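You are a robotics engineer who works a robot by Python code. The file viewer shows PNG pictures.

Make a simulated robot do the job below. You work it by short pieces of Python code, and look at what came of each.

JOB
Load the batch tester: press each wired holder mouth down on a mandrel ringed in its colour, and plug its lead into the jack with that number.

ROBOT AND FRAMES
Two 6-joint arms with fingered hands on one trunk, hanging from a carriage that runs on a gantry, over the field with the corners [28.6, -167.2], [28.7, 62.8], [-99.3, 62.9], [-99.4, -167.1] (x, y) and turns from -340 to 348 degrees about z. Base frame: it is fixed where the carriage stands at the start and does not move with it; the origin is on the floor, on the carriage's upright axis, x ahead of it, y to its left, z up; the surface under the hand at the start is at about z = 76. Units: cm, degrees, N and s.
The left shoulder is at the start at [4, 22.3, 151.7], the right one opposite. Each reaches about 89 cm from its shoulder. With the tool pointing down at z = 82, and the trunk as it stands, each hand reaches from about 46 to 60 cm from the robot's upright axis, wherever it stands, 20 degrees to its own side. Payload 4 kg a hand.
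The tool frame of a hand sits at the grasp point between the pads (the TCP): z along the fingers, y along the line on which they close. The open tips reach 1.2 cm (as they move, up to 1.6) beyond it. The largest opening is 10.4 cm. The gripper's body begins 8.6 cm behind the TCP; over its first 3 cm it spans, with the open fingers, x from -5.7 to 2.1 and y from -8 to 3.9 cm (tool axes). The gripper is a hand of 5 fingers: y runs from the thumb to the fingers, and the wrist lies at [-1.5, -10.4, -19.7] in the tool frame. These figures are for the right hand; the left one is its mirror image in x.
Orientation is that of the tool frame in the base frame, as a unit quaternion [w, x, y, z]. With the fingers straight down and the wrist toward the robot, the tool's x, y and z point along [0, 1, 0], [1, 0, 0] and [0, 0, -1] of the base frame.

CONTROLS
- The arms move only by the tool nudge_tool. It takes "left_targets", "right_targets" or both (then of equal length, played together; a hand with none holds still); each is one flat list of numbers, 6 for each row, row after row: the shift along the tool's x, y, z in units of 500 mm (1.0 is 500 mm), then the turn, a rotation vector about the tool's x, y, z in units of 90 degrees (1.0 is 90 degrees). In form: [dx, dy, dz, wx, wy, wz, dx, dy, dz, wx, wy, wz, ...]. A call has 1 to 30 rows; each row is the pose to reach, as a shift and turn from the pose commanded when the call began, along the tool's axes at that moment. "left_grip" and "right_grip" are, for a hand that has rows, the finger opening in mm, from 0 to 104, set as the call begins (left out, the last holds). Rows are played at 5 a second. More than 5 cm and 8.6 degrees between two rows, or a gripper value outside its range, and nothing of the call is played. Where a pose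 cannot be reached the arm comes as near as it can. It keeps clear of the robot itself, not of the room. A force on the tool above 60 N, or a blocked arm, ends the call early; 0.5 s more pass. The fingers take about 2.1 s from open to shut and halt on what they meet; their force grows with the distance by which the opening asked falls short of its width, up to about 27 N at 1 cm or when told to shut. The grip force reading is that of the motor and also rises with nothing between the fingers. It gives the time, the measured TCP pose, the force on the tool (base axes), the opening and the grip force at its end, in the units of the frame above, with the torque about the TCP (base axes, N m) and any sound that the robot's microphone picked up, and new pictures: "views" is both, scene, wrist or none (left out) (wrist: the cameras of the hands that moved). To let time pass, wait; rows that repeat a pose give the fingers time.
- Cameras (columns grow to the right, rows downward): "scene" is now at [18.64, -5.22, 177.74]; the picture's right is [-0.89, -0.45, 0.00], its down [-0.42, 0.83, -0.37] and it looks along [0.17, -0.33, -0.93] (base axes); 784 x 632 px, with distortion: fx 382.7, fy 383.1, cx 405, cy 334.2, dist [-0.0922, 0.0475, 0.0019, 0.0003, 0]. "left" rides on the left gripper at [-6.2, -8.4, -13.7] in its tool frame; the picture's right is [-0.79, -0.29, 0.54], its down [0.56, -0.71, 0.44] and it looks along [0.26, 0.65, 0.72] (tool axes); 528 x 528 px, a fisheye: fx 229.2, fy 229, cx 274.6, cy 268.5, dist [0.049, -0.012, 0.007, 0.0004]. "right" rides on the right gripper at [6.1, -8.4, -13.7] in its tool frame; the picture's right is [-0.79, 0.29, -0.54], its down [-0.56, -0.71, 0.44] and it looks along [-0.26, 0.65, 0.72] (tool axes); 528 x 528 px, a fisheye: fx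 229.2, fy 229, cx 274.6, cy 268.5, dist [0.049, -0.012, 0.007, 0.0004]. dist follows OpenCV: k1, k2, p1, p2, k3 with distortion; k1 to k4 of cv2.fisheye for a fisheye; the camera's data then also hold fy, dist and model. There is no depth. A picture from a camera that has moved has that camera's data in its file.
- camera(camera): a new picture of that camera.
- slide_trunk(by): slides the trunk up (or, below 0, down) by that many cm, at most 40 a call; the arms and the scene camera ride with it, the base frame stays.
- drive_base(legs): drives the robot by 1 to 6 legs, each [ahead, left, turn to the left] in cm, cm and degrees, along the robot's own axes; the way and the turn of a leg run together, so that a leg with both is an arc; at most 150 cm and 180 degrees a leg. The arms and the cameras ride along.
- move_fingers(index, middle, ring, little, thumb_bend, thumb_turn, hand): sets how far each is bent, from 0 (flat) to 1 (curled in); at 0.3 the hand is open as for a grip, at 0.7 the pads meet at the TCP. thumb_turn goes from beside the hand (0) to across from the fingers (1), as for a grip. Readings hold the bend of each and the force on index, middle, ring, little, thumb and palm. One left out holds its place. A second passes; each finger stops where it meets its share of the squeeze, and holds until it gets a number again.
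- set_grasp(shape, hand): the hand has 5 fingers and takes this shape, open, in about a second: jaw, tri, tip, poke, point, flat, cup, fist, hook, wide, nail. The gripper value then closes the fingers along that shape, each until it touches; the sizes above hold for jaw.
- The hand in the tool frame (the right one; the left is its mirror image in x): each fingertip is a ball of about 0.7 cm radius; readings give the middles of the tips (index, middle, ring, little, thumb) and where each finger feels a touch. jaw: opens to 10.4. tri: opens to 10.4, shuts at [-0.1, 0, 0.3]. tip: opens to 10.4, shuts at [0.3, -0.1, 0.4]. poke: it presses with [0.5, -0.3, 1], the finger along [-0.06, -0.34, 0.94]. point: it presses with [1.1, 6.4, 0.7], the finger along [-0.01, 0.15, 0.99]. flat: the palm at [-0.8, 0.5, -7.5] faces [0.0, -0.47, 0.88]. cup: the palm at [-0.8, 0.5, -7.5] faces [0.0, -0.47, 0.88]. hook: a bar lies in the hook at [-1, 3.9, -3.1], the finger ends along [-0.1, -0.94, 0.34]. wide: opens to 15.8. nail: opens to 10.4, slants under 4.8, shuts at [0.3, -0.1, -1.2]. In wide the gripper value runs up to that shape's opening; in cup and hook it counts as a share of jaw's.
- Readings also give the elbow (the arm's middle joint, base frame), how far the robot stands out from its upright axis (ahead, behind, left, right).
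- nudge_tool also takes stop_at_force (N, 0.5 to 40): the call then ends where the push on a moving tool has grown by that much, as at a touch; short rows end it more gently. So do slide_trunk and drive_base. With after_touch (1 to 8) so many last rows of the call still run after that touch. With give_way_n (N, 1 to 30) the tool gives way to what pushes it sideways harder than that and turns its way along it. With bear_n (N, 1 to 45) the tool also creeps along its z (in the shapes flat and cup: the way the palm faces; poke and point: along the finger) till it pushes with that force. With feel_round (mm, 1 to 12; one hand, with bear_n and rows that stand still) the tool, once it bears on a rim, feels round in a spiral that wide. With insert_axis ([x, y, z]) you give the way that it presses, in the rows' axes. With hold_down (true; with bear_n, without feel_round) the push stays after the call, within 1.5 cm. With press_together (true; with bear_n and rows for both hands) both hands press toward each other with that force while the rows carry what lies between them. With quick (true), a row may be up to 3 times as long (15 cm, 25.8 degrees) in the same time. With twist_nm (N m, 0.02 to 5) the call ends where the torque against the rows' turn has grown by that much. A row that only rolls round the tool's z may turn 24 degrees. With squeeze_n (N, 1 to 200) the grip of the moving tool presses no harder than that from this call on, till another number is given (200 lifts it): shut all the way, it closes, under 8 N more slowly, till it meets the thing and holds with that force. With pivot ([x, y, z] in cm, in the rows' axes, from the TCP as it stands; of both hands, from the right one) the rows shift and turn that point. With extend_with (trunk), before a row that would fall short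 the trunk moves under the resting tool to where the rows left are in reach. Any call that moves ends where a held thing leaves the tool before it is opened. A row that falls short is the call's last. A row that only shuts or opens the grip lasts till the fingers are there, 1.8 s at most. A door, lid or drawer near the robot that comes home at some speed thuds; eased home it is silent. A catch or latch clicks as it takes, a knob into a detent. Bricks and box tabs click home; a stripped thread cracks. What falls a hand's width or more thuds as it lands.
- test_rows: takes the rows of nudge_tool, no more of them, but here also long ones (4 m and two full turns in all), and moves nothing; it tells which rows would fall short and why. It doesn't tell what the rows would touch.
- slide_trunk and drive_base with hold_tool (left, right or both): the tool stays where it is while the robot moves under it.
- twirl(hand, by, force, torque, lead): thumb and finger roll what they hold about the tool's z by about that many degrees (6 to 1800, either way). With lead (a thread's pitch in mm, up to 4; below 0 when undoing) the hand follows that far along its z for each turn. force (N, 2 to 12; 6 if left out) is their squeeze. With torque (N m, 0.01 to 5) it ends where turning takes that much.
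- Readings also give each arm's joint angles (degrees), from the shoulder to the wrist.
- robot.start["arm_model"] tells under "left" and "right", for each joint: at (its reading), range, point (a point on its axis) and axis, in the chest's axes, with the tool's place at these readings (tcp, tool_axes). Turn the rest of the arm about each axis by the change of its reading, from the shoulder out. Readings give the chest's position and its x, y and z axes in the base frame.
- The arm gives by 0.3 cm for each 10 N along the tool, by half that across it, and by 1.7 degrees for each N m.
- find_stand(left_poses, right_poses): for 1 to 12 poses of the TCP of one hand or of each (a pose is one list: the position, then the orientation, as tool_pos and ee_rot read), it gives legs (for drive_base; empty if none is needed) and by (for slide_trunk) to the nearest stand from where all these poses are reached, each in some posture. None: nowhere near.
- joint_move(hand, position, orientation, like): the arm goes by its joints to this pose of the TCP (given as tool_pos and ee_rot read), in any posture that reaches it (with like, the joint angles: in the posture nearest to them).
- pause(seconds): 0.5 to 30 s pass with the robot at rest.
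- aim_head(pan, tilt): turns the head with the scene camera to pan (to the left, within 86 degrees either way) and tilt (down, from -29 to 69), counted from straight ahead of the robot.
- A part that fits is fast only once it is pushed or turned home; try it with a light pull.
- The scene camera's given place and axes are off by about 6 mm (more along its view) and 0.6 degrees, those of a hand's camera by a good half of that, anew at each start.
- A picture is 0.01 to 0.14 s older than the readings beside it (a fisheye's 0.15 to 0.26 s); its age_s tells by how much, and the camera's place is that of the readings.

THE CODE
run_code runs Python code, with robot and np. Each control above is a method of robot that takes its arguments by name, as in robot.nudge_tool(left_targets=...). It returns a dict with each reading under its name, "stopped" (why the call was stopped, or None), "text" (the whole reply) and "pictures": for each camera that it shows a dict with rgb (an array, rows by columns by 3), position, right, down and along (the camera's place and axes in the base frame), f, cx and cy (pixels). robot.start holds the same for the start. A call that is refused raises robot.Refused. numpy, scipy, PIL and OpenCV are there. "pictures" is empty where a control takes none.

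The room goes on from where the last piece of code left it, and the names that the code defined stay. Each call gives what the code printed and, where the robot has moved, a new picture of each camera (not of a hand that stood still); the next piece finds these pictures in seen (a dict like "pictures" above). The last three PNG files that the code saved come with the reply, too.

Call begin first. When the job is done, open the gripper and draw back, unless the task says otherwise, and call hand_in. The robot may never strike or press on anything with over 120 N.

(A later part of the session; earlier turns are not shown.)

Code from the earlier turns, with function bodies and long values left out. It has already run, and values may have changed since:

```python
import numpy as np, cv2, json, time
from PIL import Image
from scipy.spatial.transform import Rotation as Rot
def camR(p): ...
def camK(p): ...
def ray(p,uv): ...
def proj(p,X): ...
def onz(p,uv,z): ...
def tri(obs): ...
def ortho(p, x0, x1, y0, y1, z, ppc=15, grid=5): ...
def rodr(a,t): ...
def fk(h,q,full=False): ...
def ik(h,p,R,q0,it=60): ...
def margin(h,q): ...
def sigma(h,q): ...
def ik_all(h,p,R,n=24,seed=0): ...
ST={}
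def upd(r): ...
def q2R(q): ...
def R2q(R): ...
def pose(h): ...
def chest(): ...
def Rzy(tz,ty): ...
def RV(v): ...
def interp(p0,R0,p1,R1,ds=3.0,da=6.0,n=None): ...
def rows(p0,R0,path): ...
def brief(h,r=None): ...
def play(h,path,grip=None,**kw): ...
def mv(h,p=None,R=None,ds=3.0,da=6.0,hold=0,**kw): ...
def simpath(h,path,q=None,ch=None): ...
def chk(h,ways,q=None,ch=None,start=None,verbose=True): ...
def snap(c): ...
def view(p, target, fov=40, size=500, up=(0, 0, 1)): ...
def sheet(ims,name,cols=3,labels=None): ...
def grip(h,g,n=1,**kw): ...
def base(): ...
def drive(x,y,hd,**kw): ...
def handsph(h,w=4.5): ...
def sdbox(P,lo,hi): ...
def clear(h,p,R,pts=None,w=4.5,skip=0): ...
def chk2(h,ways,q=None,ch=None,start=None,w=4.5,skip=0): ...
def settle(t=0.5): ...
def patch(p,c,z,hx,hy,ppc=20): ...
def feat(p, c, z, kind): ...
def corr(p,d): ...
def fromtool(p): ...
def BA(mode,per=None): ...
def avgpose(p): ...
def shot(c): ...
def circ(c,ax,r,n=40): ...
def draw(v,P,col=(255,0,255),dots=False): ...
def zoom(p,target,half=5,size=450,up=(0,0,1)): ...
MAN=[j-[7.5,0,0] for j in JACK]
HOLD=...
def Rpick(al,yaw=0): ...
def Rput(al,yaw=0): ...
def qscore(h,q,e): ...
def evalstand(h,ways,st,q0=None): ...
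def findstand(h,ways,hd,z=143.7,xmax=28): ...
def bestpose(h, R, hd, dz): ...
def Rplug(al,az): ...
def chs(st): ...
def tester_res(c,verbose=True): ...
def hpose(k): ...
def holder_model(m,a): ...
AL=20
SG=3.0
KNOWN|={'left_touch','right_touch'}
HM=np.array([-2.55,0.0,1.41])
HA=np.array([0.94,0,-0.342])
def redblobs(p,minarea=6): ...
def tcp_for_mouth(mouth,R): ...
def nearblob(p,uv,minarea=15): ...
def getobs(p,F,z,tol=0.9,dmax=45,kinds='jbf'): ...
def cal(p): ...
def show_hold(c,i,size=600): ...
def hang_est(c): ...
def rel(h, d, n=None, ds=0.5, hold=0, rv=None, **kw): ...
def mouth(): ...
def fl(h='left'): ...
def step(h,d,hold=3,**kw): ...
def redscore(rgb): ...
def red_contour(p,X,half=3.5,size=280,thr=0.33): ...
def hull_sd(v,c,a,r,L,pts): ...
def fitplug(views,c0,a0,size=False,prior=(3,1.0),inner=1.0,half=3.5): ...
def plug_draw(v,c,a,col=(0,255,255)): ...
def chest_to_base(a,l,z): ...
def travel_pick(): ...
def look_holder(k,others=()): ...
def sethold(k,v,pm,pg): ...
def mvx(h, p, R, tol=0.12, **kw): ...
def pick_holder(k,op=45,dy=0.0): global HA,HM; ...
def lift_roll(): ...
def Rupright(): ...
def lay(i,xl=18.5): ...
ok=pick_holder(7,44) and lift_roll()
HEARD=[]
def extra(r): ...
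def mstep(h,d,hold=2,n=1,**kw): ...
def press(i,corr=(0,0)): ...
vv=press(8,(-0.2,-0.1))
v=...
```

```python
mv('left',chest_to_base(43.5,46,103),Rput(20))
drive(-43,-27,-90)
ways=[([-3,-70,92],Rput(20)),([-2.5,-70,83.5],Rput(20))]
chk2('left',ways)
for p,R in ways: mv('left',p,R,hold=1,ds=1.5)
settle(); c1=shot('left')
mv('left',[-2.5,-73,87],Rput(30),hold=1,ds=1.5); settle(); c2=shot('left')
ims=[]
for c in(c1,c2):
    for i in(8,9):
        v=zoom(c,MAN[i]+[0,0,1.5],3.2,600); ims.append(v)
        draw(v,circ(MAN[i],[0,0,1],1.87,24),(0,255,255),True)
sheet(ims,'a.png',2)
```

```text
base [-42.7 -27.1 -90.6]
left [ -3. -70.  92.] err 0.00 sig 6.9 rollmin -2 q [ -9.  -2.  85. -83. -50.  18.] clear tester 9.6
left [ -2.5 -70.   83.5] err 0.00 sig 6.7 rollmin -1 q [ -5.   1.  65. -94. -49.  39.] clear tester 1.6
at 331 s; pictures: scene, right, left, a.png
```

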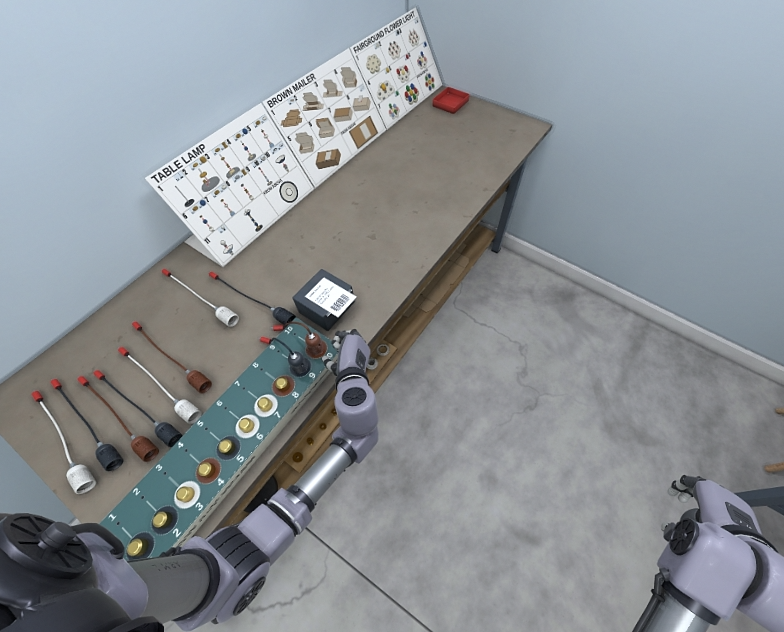

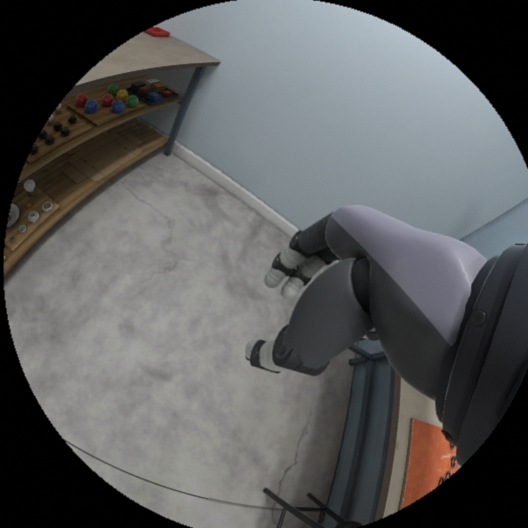

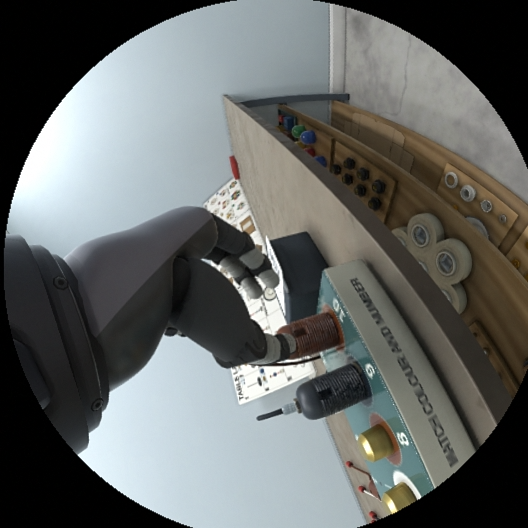

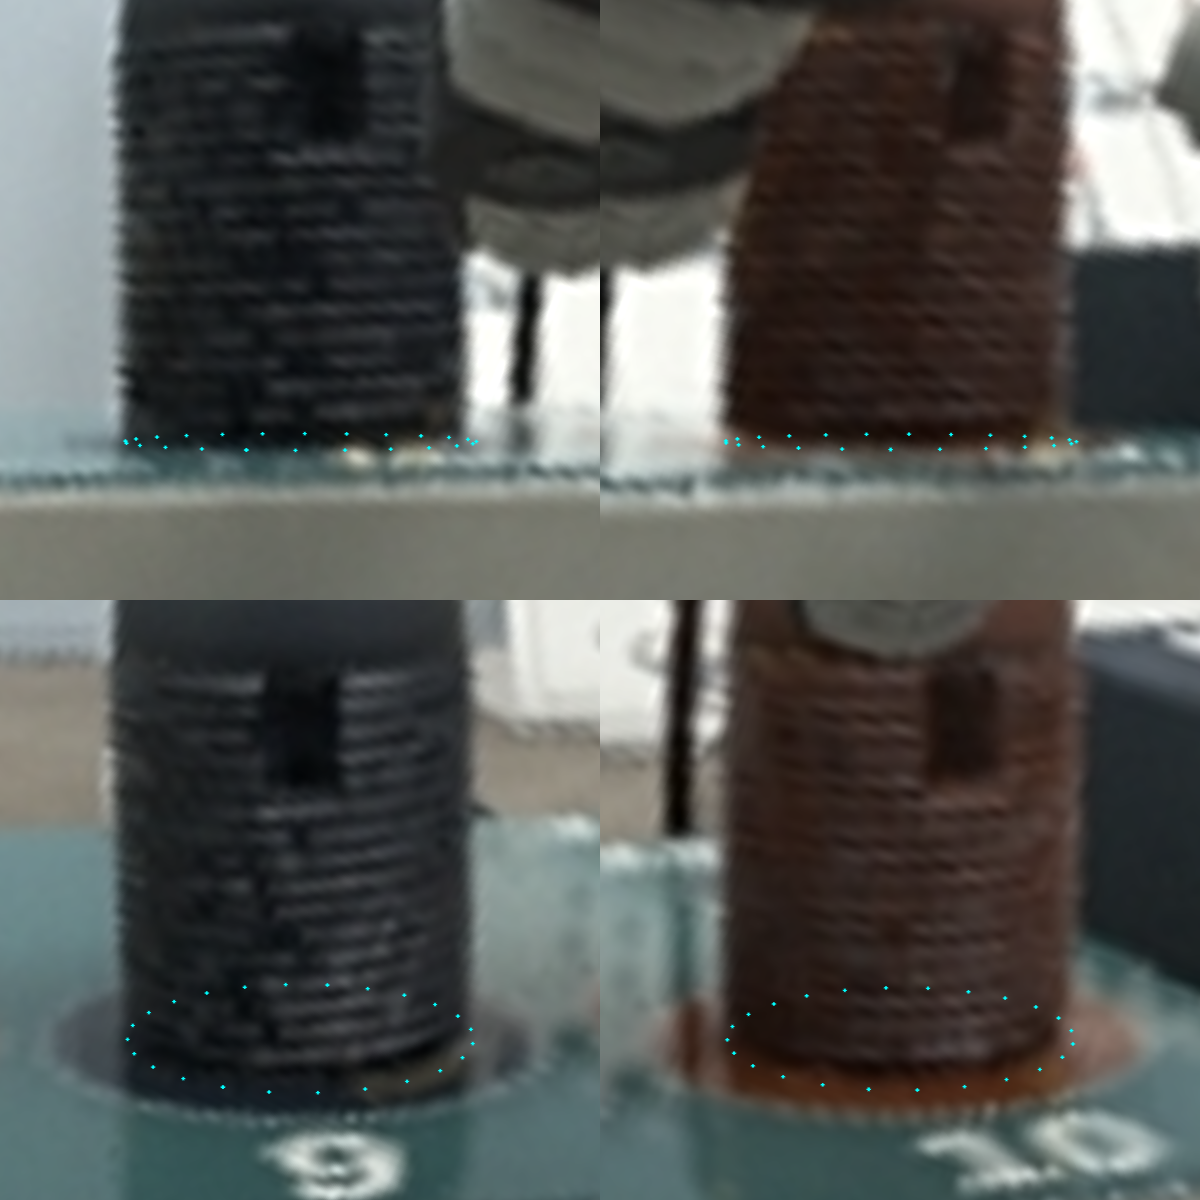

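```python
def do_holder(k,i,op=45,dy=0.0):
    global HM
    if not pick_holder(k,op,dy): print('PICK FAILED'); return None
    HM=0.5*HM+0.5*np.array([-2.8,0,1.42])
    if not lift_roll(): print('LIFT FAILED'); return None
    c=lay(i)
    if c is None: print('LAY FAILED'); return None
    v0=show_hold(c,i,450); e=MAN[i][:2]-mouth()[:2]
    vv=press(i,0.7*e)
    if vv is False: print('PRESS FAILED'); sheet([v0,show_hold(shot('left'),i,450)],'b.png',2); return None
    sheet([v0,cv2.resize(vv['rgb'],(450,450))],'b.png',2)
    travel_pick(); return True
mv('left',[-2,-70,103],Rput(20)); travel_pick()
v=look_holder(6)
ok=do_holder(6,7)
if ok: v=look_holder(9); Image.fromarray(v['rgb']).save('a.png')
```

```text
base [ -1.9  -3.  -90.6]
tester features 7 mean offset [ 0.04 -0.07  0.  ] std [0.02 0.03 0.  ]
touch [[-0.68, 1.87, 0.49], [1.02, 2.03, 0.14], None, None, [0.19, -1.71, 0.52]] ff [12.4, 12.3, 0.0, 0.0, 24.0, 0.0] F [-0.4, -0.3, 0.1] HM [-2.73  0.    1.42] HA [ 0.94  0.   -0.34]
base [-39.7 -17.2 -89.8]
hang [ 25.35 -60.12  84.76] [  6.89   0.61 -10.04] (array([402.19, 296.76]), 268)
mouth [  4.33 -60.66  83.85] [9.3, 9.0, 0.0, 0.1, 17.8, 0.1]
   > heard snap
[[  4.24 -60.76  82.04  -2.12   2.16   3.2 ]
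 [  4.05 -60.6   81.73  -1.7    1.43   3.45]
 [  4.08 -60.69  81.56  -1.39   1.     4.77]
 [  3.98 -60.72  81.38  -1.74   2.98   8.83]
 [  3.97 -60.8   81.21  -1.34   4.45  10.34]
 [  4.02 -60.71  80.96  -1.9    5.56  13.2 ]]
pull [ 0.51 -0.62 -2.26] [  3.97 -60.69  81.12]
reseat [-1.35  3.33  7.9 ]
base [  5.9 -19.8 -89.8]
tester features 4 mean offset [0.04 0.04 0.  ] std [0.02 0.01 0.  ]
at 407 s; pictures: scene, right, left, b.png, a.png
```

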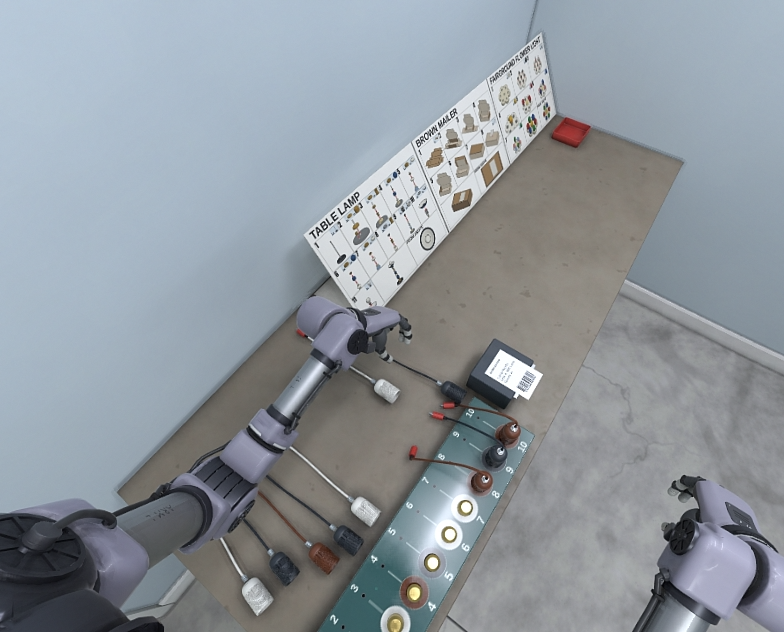

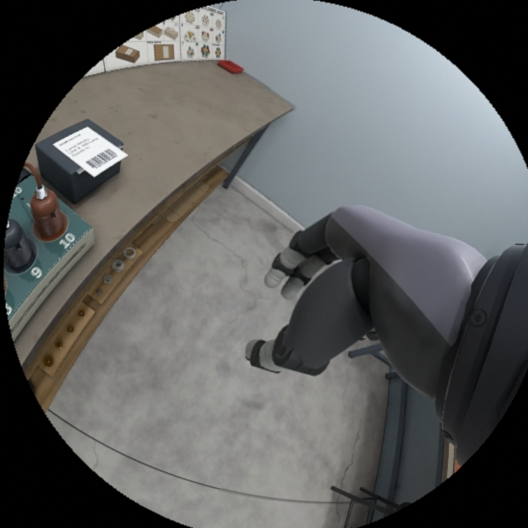

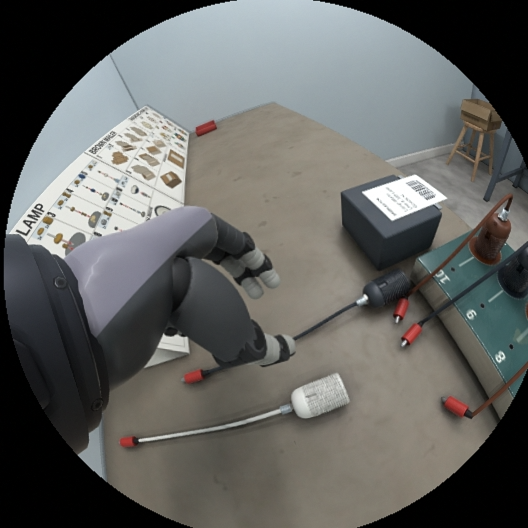

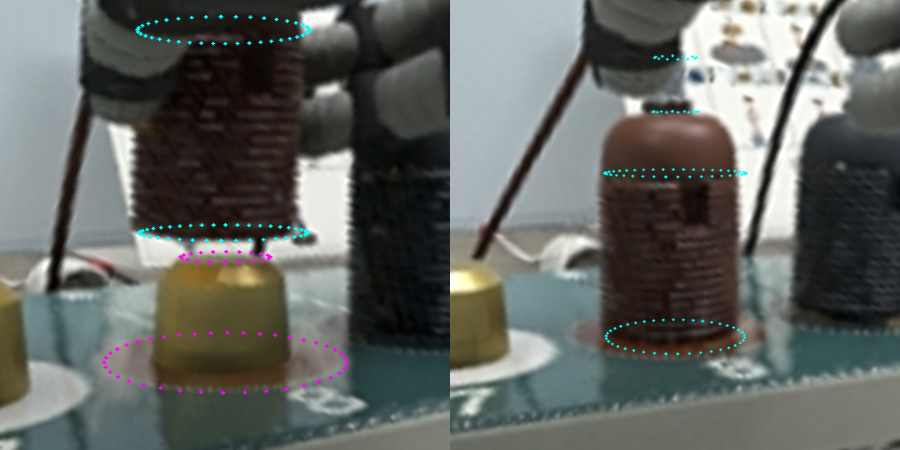

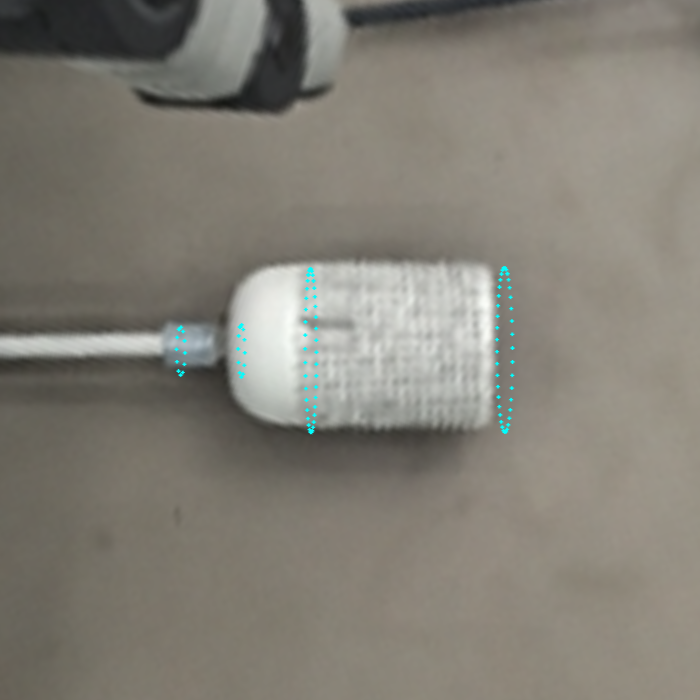

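```python
sethold(9,v,(488,346),(162,343))
XO=-0.13
def lay(i,xl=19.0,tilt=15):
    y=MAN[i][1]-0.03; x=MAN[i][0]+XO; Rp=Rupright()
    drive(-39.5,y+43.5,-90)
    mv('left',tcp_for_mouth([xl,y,95],Rp),Rp,ds=0.7,hold=3); settle(0.8)
    c=shot('left'); X,rl,b=hang_est(c); print('hang',X,rl,b)
    if abs(rl[1])>2.0 or not 4<rl[0]<11: return None
    yl=y-np.clip(rl[1],-1,0.8)*0.7
    mv('left',tcp_for_mouth([xl,yl,88.2],Rp),Rp,ds=0.6,hold=1)
    for seg in ([([16,(yl+y)/2,86.5],5),([12,y,84.6],tilt)],[([8,y,83.6],tilt),([x+0.1,y,83.4],tilt)]):
        p0,R0=pose('left'); path=[]
        for m_,t in seg:
            R1=RV([0,t,0])@Rp; p1=tcp_for_mouth(m_,R1); path+=interp(p0,R0,p1,R1,0.5,2); p0,R0=p1,R1
        r=play('left',path+[path[-1]],stop_at_force=6)
        if r['stopped']: return None
    mv('left',p1,R1,hold=2); print('mouth',mouth(),ST['left_finger forces'])
    c=shot('left')
    p0,R0=pose('left'); path=[]
    for m_,t in (([x+0.05,y,83.0],tilt*0.5),([x,y,82.5],0)):
        R1=RV([0,t,0])@Rp; p1=tcp_for_mouth(m_,R1); path+=interp(p0,R0,p1,R1,0.3,1.5); p0,R0=p1,R1
    r=play('left',path+[path[-1]]*2,stop_at_force=10); print('mouth',mouth(),r.get('left_mean force'))
    if r['stopped']: return None
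    return c
def do_holder(k,i,op=45,dy=0.0):
    global HM
    if not pick_holder(k,op,dy): print('PICK FAILED'); return None
    HM=0.5*HM+0.5*np.array([-2.8,0,1.42])
    if not lift_roll(): print('LIFT FAILED'); return None
    c=lay(i)
    if c is None: print('LAY FAILED'); return None
    v0=show_hold(c,i,450)
    vv=press(i)
    if vv is False: print('PRESS FAILED'); sheet([v0,show_hold(shot('left'),i,450)],'b.png',2); return None
    sheet([v0,cv2.resize(vv['rgb'],(450,450))],'b.png',2)
    travel_pick(); return True
# wall check for this far holder: the roll would carry the lead to x = robot x + 46 + 8
print(base())
ok=pick_holder(9,46)
if ok:
    p0,R0=pose('left'); mv('left',p0+[0.6,0,5],R0,ds=1.0); mv('left',[p0[0]+2,p0[1],100],Rpick(20),ds=1.5)
    drive(-4,-14,-90)
    HM=0.5*HM+0.5*np.array([-2.8,0,1.42])
    r=mv('left',chest_to_base(43.5,46,102),Rput(20),ds=1.0,da=4,hold=1); print(r.get('left_touch'))
    c=lay(6)
    if c is not None: sheet([show_hold(c,6),zoom(shot('scene'),[14,MAN[6][1],81],12,600)],'a.png',2)
```

```text
9 [[ 30.66 -66.84]
 [ 38.13 -66.94]] 7.472107292072943
(np.float64(5.94), np.float64(-19.85), np.float64(-89.84530177123065))
touch [[-0.65, 1.68, 0.49], [1.01, 1.77, 0.42], None, None, [0.11, -1.9, 0.4]] ff [10.2, 9.8, 0.0, 0.1, 19.8, 0.0] F [-0.2, -0.2, 0.1] HM [-2.55  0.    1.63] HA [ 0.94  0.   -0.34]
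base [ -4.3 -13.8 -89.7]
[[-0.66, 1.68, 0.52], [1.06, 1.77, 0.44], None, None, [0.05, -1.87, 0.46]]
base [-39.7 -11.3 -89.8]
hang [ 26.21 -55.64  84.63] [  7.28  -1.03 -10.4 ] (array([395.21, 286.9 ]), 245)
mouth [  4.15 -54.75  83.32] [7.9, 7.2, 0.1, 0.0, 15.4, 0.0]
mouth [  4.14 -54.64  82.59] [-0.58, -0.14, -0.67]
at 451 s; pictures: scene, right, left, a.png
```

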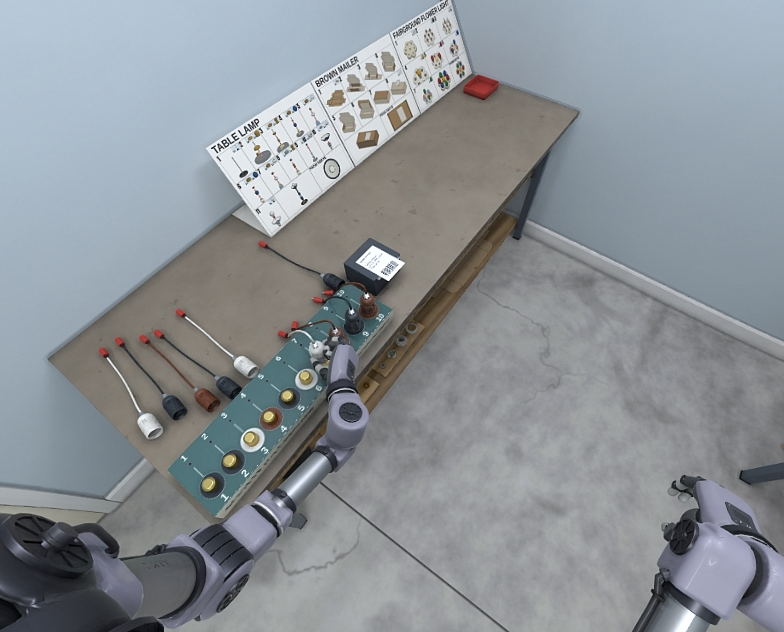

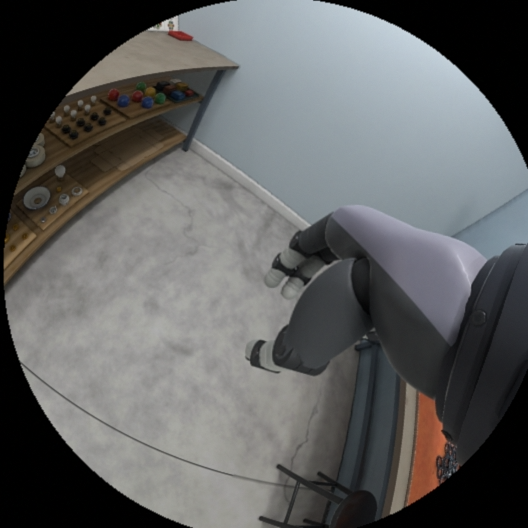

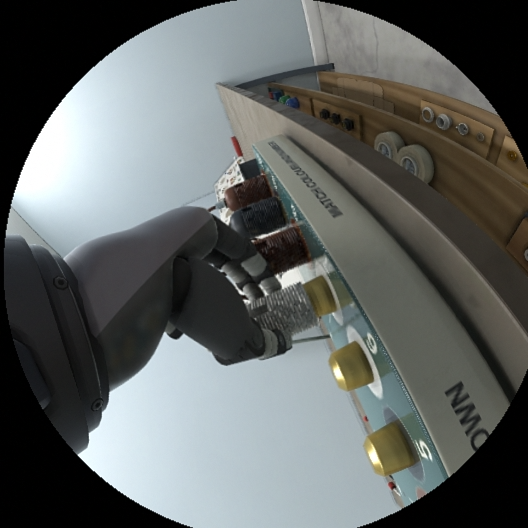

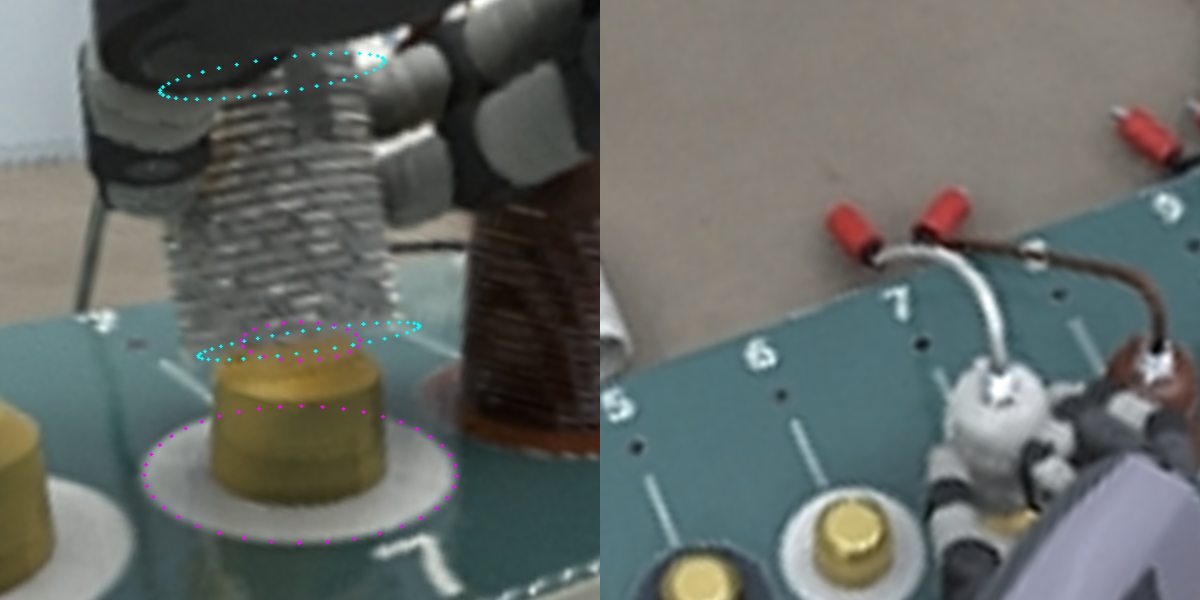

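```python
vv=press(6)
if vv is not False:
    travel_pick(); v=look_holder(5,(4,)); sheet([vv,v],'a.png',2)
```

```text
[[  4.16 -54.93  82.28  -1.64   0.32   1.94]
 [  4.08 -54.74  81.8   -1.44   1.24   3.43]
 [  3.96 -54.81  81.59  -1.24   0.91   5.26]
 [  4.06 -54.87  81.33  -1.33  -0.6    6.46]
 [  4.06 -54.87  81.29  -2.42  -0.34   7.42]
 [  3.94 -54.92  81.22  -2.13   1.82  12.7 ]]
NOT SEATED?
at 458 s; pictures: scene, left
```

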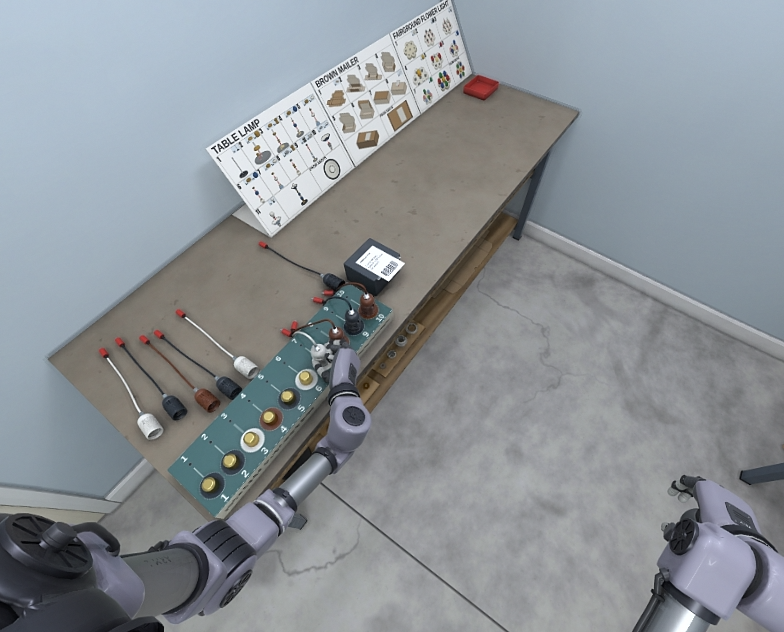

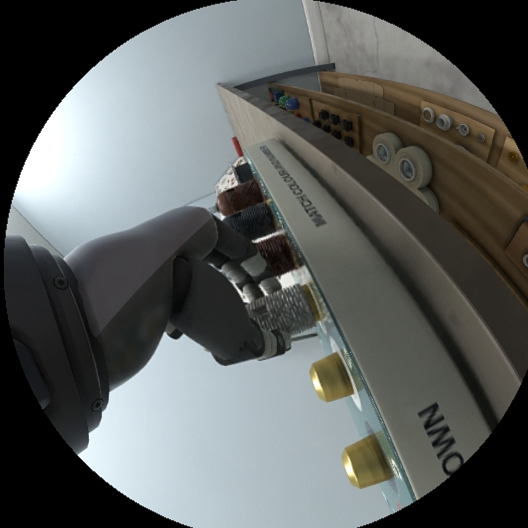

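```python
def press(i,corr=None,fmax=22):
    n0=len(HEARD); log=[]; Fm=np.array(ST['left_force'])
    if corr is not None: rel('left',[corr[0],corr[1],0],hold=1)
    for k in range(18):
        z=mouth()[2]; dz=0.45 if z>81.9 else 0.2
        lat=np.zeros(2)
        if k>0 and np.linalg.norm(Fm[:2])>1.5 and Fm[2]<8: lat=np.clip(Fm[:2]*0.03,-0.1,0.1)
        Fm,r=mstep('left',[lat[0],lat[1],-dz],n=2,stop_at_force=15); log.append(np.r_[mouth(),Fm,len(HEARD)-n0])
        if r['stopped'] or Fm[2]>fmax or (len(HEARD)>n0 and Fm[2]>12.5 and (len(log)<2 or log[-2][-1]>0)): break
    print(np.array(log)[-5:])
    snapped=len(HEARD)>n0
    if not snapped or mouth()[2]>81.5: print('NOT SEATED?'); return False
    for k in range(9):
        Fm,r=mstep('left',[0,0,0.2])
        if Fm[2]<-2: break
    print('pull',Fm,mouth()); held=Fm[2]<-2
    if not held: return False
    Fm,r=mstep('left',[0,0,-0.55]); print('reseat',Fm); Fm,r=mstep('left',[0,0,0.35])
    grip('left',41,4)
    r=rel('left',[-4.5,0,1.6],ds=0.5,hold=1,stop_at_force=6)
    if r['stopped']: return False
    p,R=pose('left'); mv('left',[-1,p[1],88],R); 
    c=shot('left'); v=zoom(c,MAN[i]+[0,0,3],6,600)
    for P in holder_model(MAN[i]+[0,0,0.2],[0,0,1]): draw(v,P,(0,255,255),True)
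    mv('left',[1,p[1],103],R)
    return v
vv=press(6)
if vv is not False:
    travel_pick(); v=look_holder(5,(4,)); sheet([vv,v],'a.png',2)
```

```text
> heard snap
[[  4.05 -54.77  80.87  -2.56   1.27  10.49   1.  ]
 [  3.96 -54.93  80.84  -4.1    3.68  15.55   1.  ]]
pull [-1.11 -1.49 -2.3 ] [  3.95 -54.7   80.95]
reseat [-2.88  1.55  6.58]
base [ -5.6   4.3 -89.8]
tester features 10 mean offset [0.02 0.05 0.  ] std [0.03 0.02 0.  ]
at 480 s; pictures: scene, right, left, a.png
```

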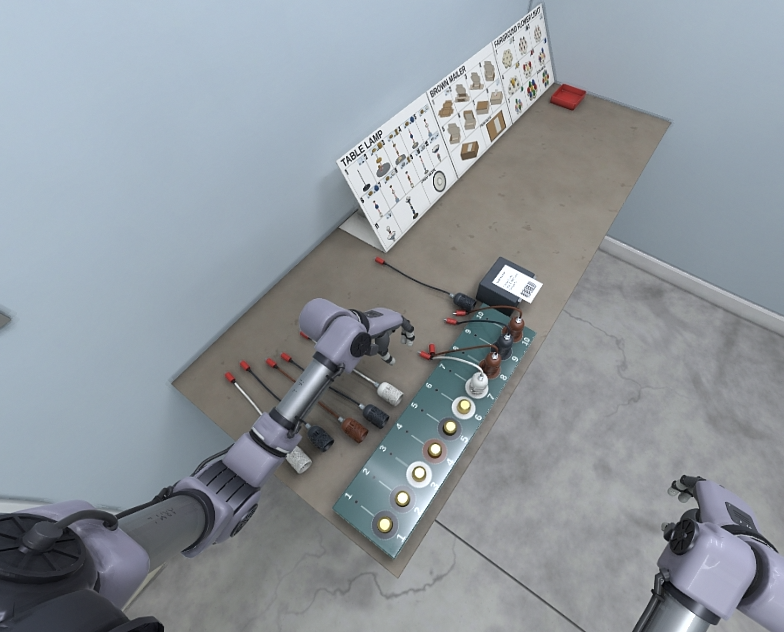

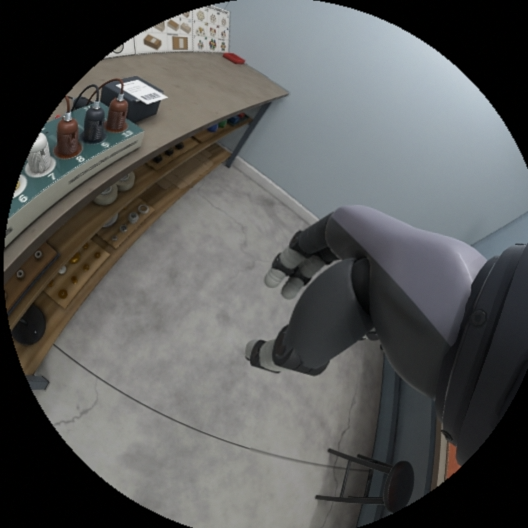

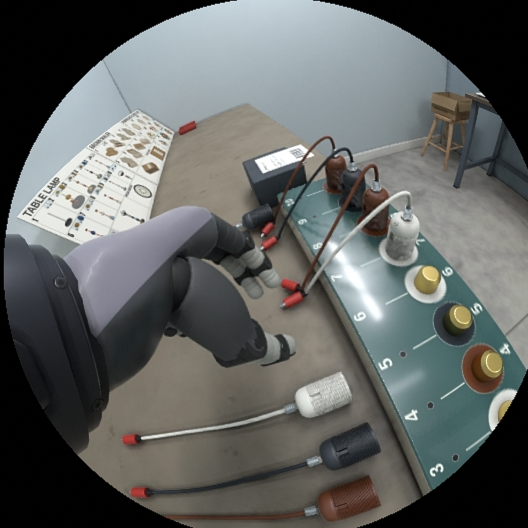

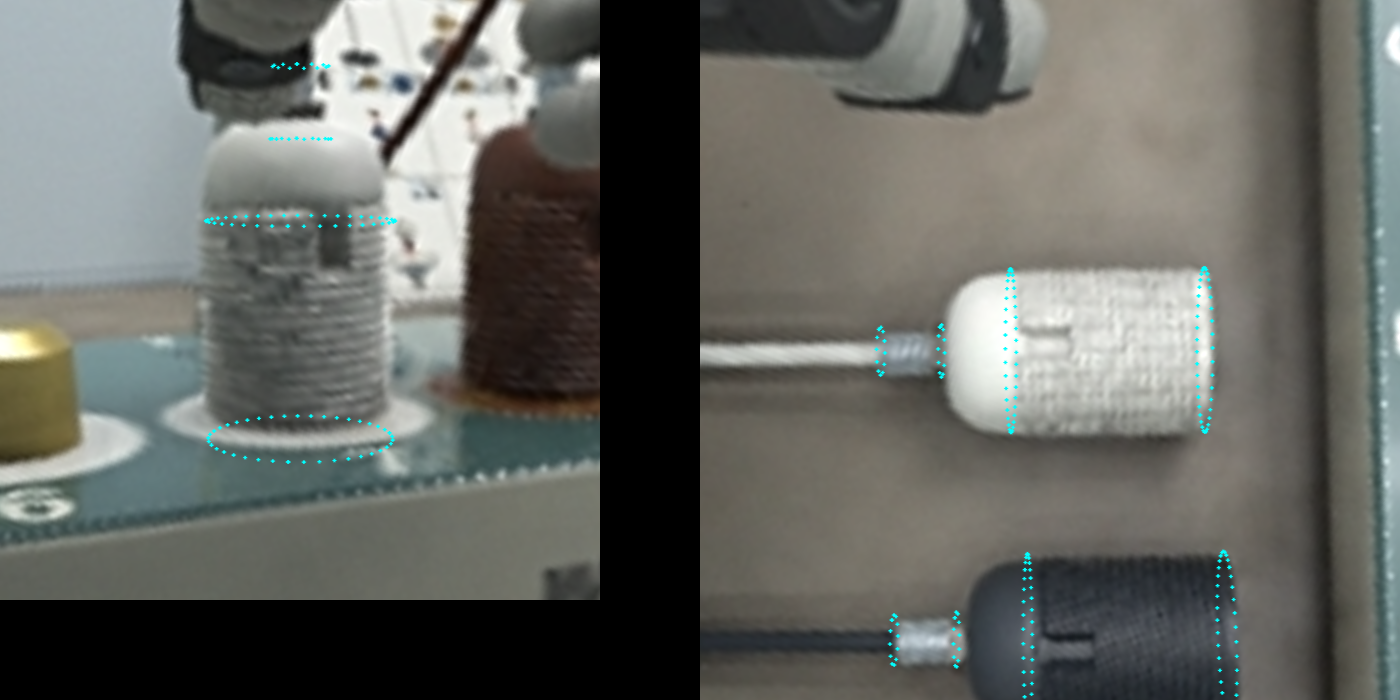

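```python
import inspect
_press=press
XO=-0.18
def press(i,corr=None,fmax=22):
    n0=len(HEARD); log=[]; Fm=np.array(ST['left_force'])
    for k in range(18):
        z=mouth()[2]; dz=0.45 if z>81.9 else 0.2
        lat=np.zeros(2)
        if k>0 and np.linalg.norm(Fm[:2])>1.5 and Fm[2]<8: lat=np.clip(Fm[:2]*0.03,-0.1,0.1)
        Fm,r=mstep('left',[lat[0],lat[1],-dz],n=2,stop_at_force=15); log.append(np.r_[mouth(),Fm,len(HEARD)-n0])
        if r['stopped'] or Fm[2]>fmax or (len(HEARD)>n0 and Fm[2]>12.5 and (len(log)<2 or log[-2][-1]>0)): break
    print(np.array(log)[-4:])
    snapped=len(HEARD)>n0
    if not snapped or mouth()[2]>81.5: print('NOT SEATED?'); return False
    for k in range(9):
        Fm,r=mstep('left',[0,0,0.2])
        if Fm[2]<-2: break
    print('pull',Fm,mouth()); held=Fm[2]<-2
    if not held: return False
    Fm,r=mstep('left',[0,0,-0.55]); print('reseat',Fm); Fm,r=mstep('left',[0,0,0.35])
    grip('left',41,4)
    r=rel('left',[-4.5,0,1.6],ds=0.5,hold=1,stop_at_force=6)
    if r['stopped']: return False
    p,R=pose('left'); mv('left',[-1,p[1],88],R,hold=1); settle()
    c=shot('left'); v=zoom(c,MAN[i]+[0,0,3],6,600)
    for P in holder_model(MAN[i]+[0,0,0.2],[0,0,1]): draw(v,P,(0,255,255),True)
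    mv('left',[1,p[1],103],R)
    return v
ok=do_holder(5,5)
if ok: v=look_holder(4,(3,)); Image.fromarray(v['rgb']).save('a.png')
```

```text
touch [[-0.69, 1.82, 0.43], [1.01, 1.94, 0.34], None, None, [0.04, -1.8, 0.32]] ff [12.4, 12.3, 0.1, 0.0, 23.6, 0.1] F [0.0, -0.5, 0.9] HM [-2.67  0.    1.41] HA [ 0.94  0.   -0.35]
base [-39.7  -5.  -90.3]
hang [ 25.64 -50.33  84.54] [  6.46  -1.67 -10.42] (array([393.15, 278.71]), 255)
mouth [  4.08 -48.72  83.38] [9.1, 10.4, 0.0, 0.0, 18.9, 0.0]
mouth [  4.03 -48.66  82.5 ] [-0.15, 0.29, -0.67]
   > heard snap
[[  3.95 -48.71  81.33  -0.65   1.72  10.93   0.  ]
 [  3.8  -48.83  81.14  -1.1    2.72  10.81   0.  ]
 [  3.99 -48.78  81.04  -1.32   2.54  12.5    1.  ]
 [  3.9  -48.94  80.89  -1.44   4.93  17.26   1.  ]]
pull [ 0.78 -2.01 -5.26] [  3.93 -48.72  81.2 ]
reseat [-1.08  1.81  3.42]
base [ -6.   11.  -90.3]
tester features 12 mean offset [0.01 0.01 0.  ] std [0.02 0.03 0.  ]
at 549 s; pictures: scene, right, left, b.png, a.png
```

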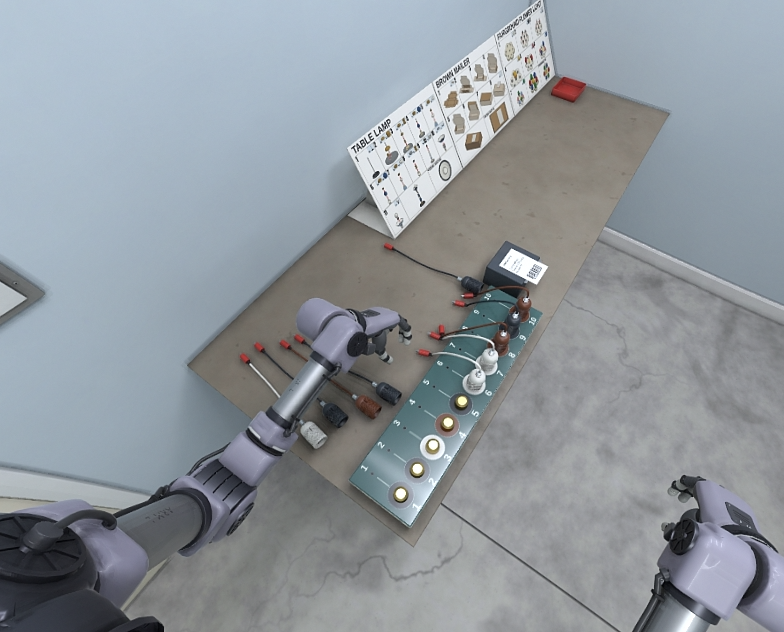

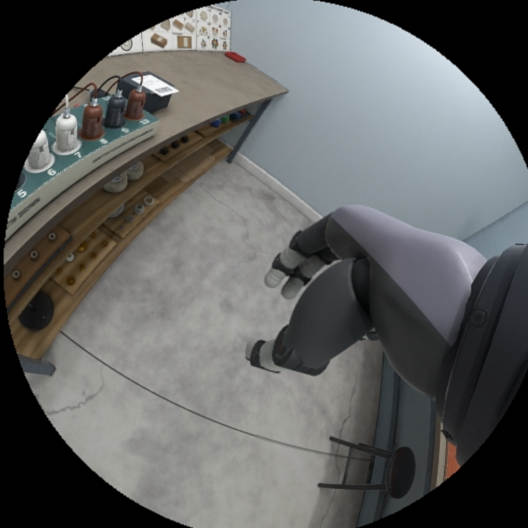

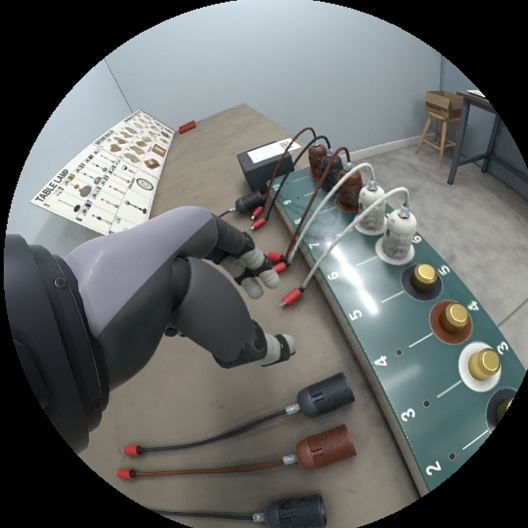

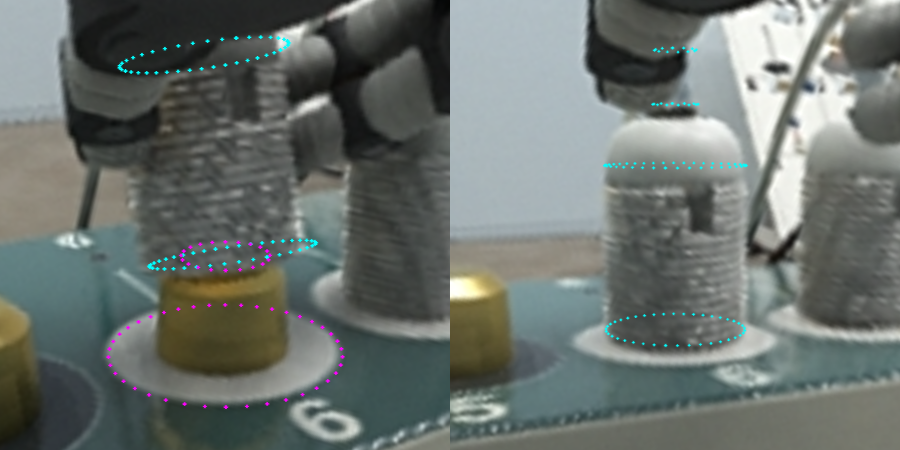

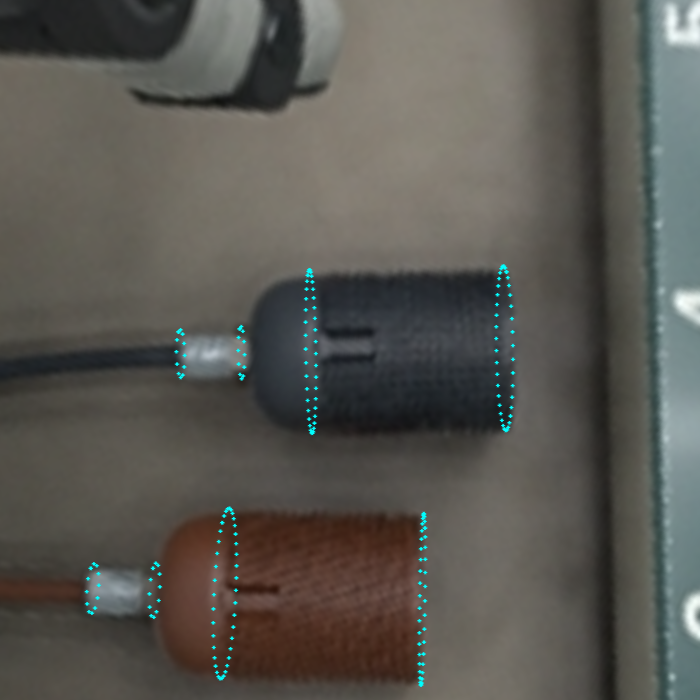

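```python
ok=do_holder(4,4,43,-0.2)
if ok: v=look_holder(3,(2,)); Image.fromarray(v['rgb']).save('a.png')
```

```text
touch [[-0.7, 1.93, 0.48], [0.97, 1.81, 0.27], None, None, [0.13, -1.72, 0.38]] ff [11.1, 10.4, 0.0, 0.0, 20.2, 0.0] F [-0.1, 0.4, 1.8] HM [-2.76  0.    1.31] HA [ 0.94  0.   -0.34]
base [-39.1   0.8 -90.5]
hang [ 25.86 -41.66  84.88] [  6.82   0.95 -10.1 ] (array([403.71, 298.51]), 270)
mouth [  4.24 -42.67  83.48] [9.2, 8.5, 0.1, 0.1, 17.1, 0.0]
mouth [  3.98 -42.73  82.46] [0.02, 0.14, -0.75]
   > heard snap
[[  3.99 -42.67  81.36  -1.38   2.01   9.17   0.  ]
 [  3.96 -42.75  81.3   -1.14   1.55   8.4    0.  ]
 [  4.09 -42.72  81.17  -1.57   1.34   9.48   1.  ]
 [  4.11 -42.69  81.1   -2.16   3.6   14.95   1.  ]]
pull [ 0.62 -1.76 -4.68] [  4.01 -42.64  81.22]
reseat [-0.13  0.36  3.35]
base [ -4.7  16.5 -90.5]
tester features 8 mean offset [ 0.05 -0.06  0.  ] std [0.03 0.02 0.  ]
at 619 s; pictures: scene, right, left, b.png, a.png
```

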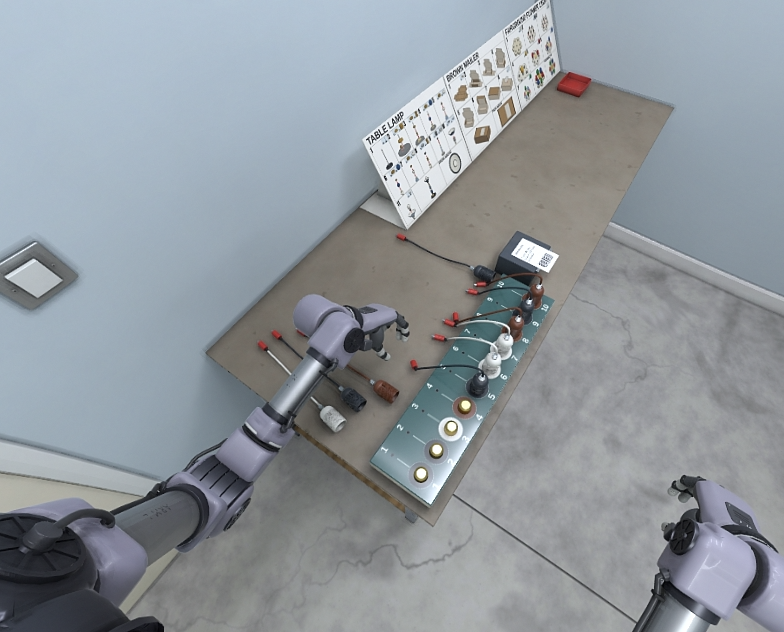

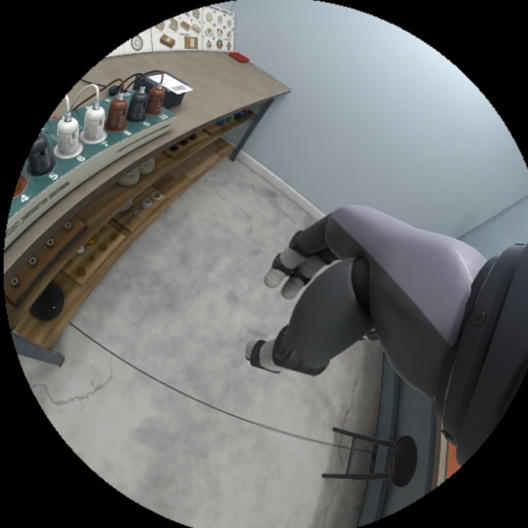

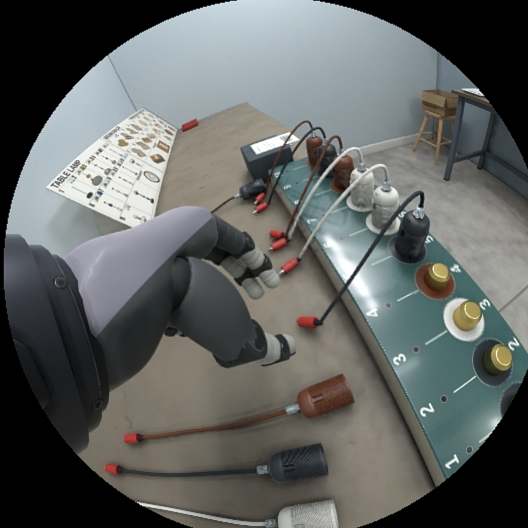

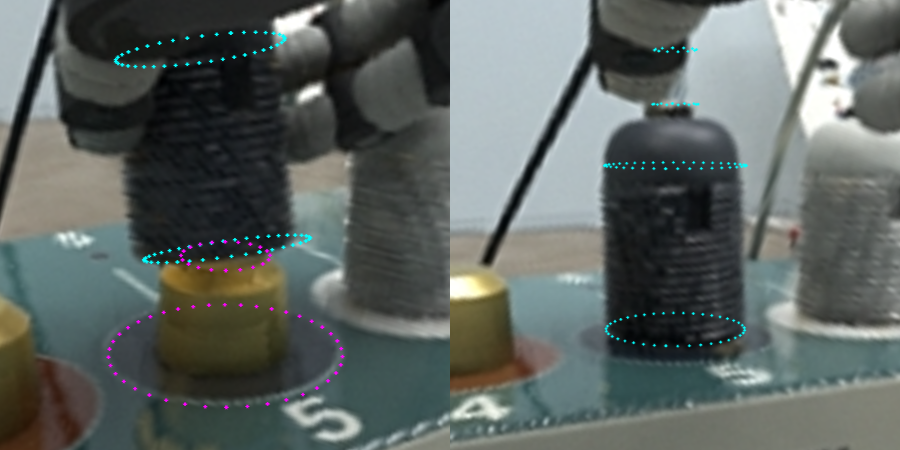

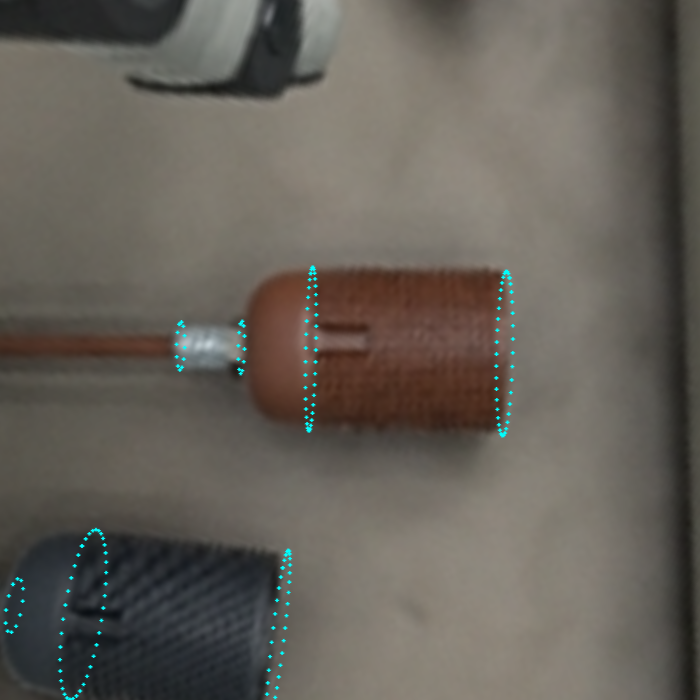

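```python
ok=do_holder(3,3,45)
if ok: v=look_holder(1,(2,)); Image.fromarray(v['rgb']).save('a.png')
```

```text
touch [[-0.72, 1.79, 0.5], [0.96, 1.82, 0.31], None, None, [0.1, -1.85, 0.38]] ff [8.7, 9.5, 0.0, 0.0, 17.6, 0.1] F [-0.2, -0.7, 0.3] HM [-2.88  0.    1.42] HA [ 0.94  0.   -0.34]
base [-39.9   6.6 -89.6]
hang [ 26.34 -37.53  84.38] [  7.29  -0.73 -10.38] (array([396.97, 287.86]), 248)
mouth [  4.31 -36.77  83.36] [9.7, 10.7, 0.0, 0.1, 19.6, 0.0]
mouth [  4.06 -36.6   82.56] [0.45, -0.31, -0.34]
   > heard snap
[[  4.09 -36.74  81.25  -0.8    0.42   9.48   0.  ]
 [  4.08 -36.75  81.16  -1.23   1.52  10.13   0.  ]
 [  4.17 -36.75  80.75  -1.14   2.06  11.58   1.  ]
 [  4.18 -36.78  80.74  -0.88   3.35  13.78   1.  ]]
pull [ 1.12 -2.39 -6.56] [  4.07 -36.64  81.17]
reseat [-0.27 -0.2   3.93]
base [  1.8  29.3 -89.7]
tester features 10 mean offset [ 0.03 -0.05  0.  ] std [0.04 0.02 0.  ]
at 688 s; pictures: scene, right, left, b.png, a.png
```

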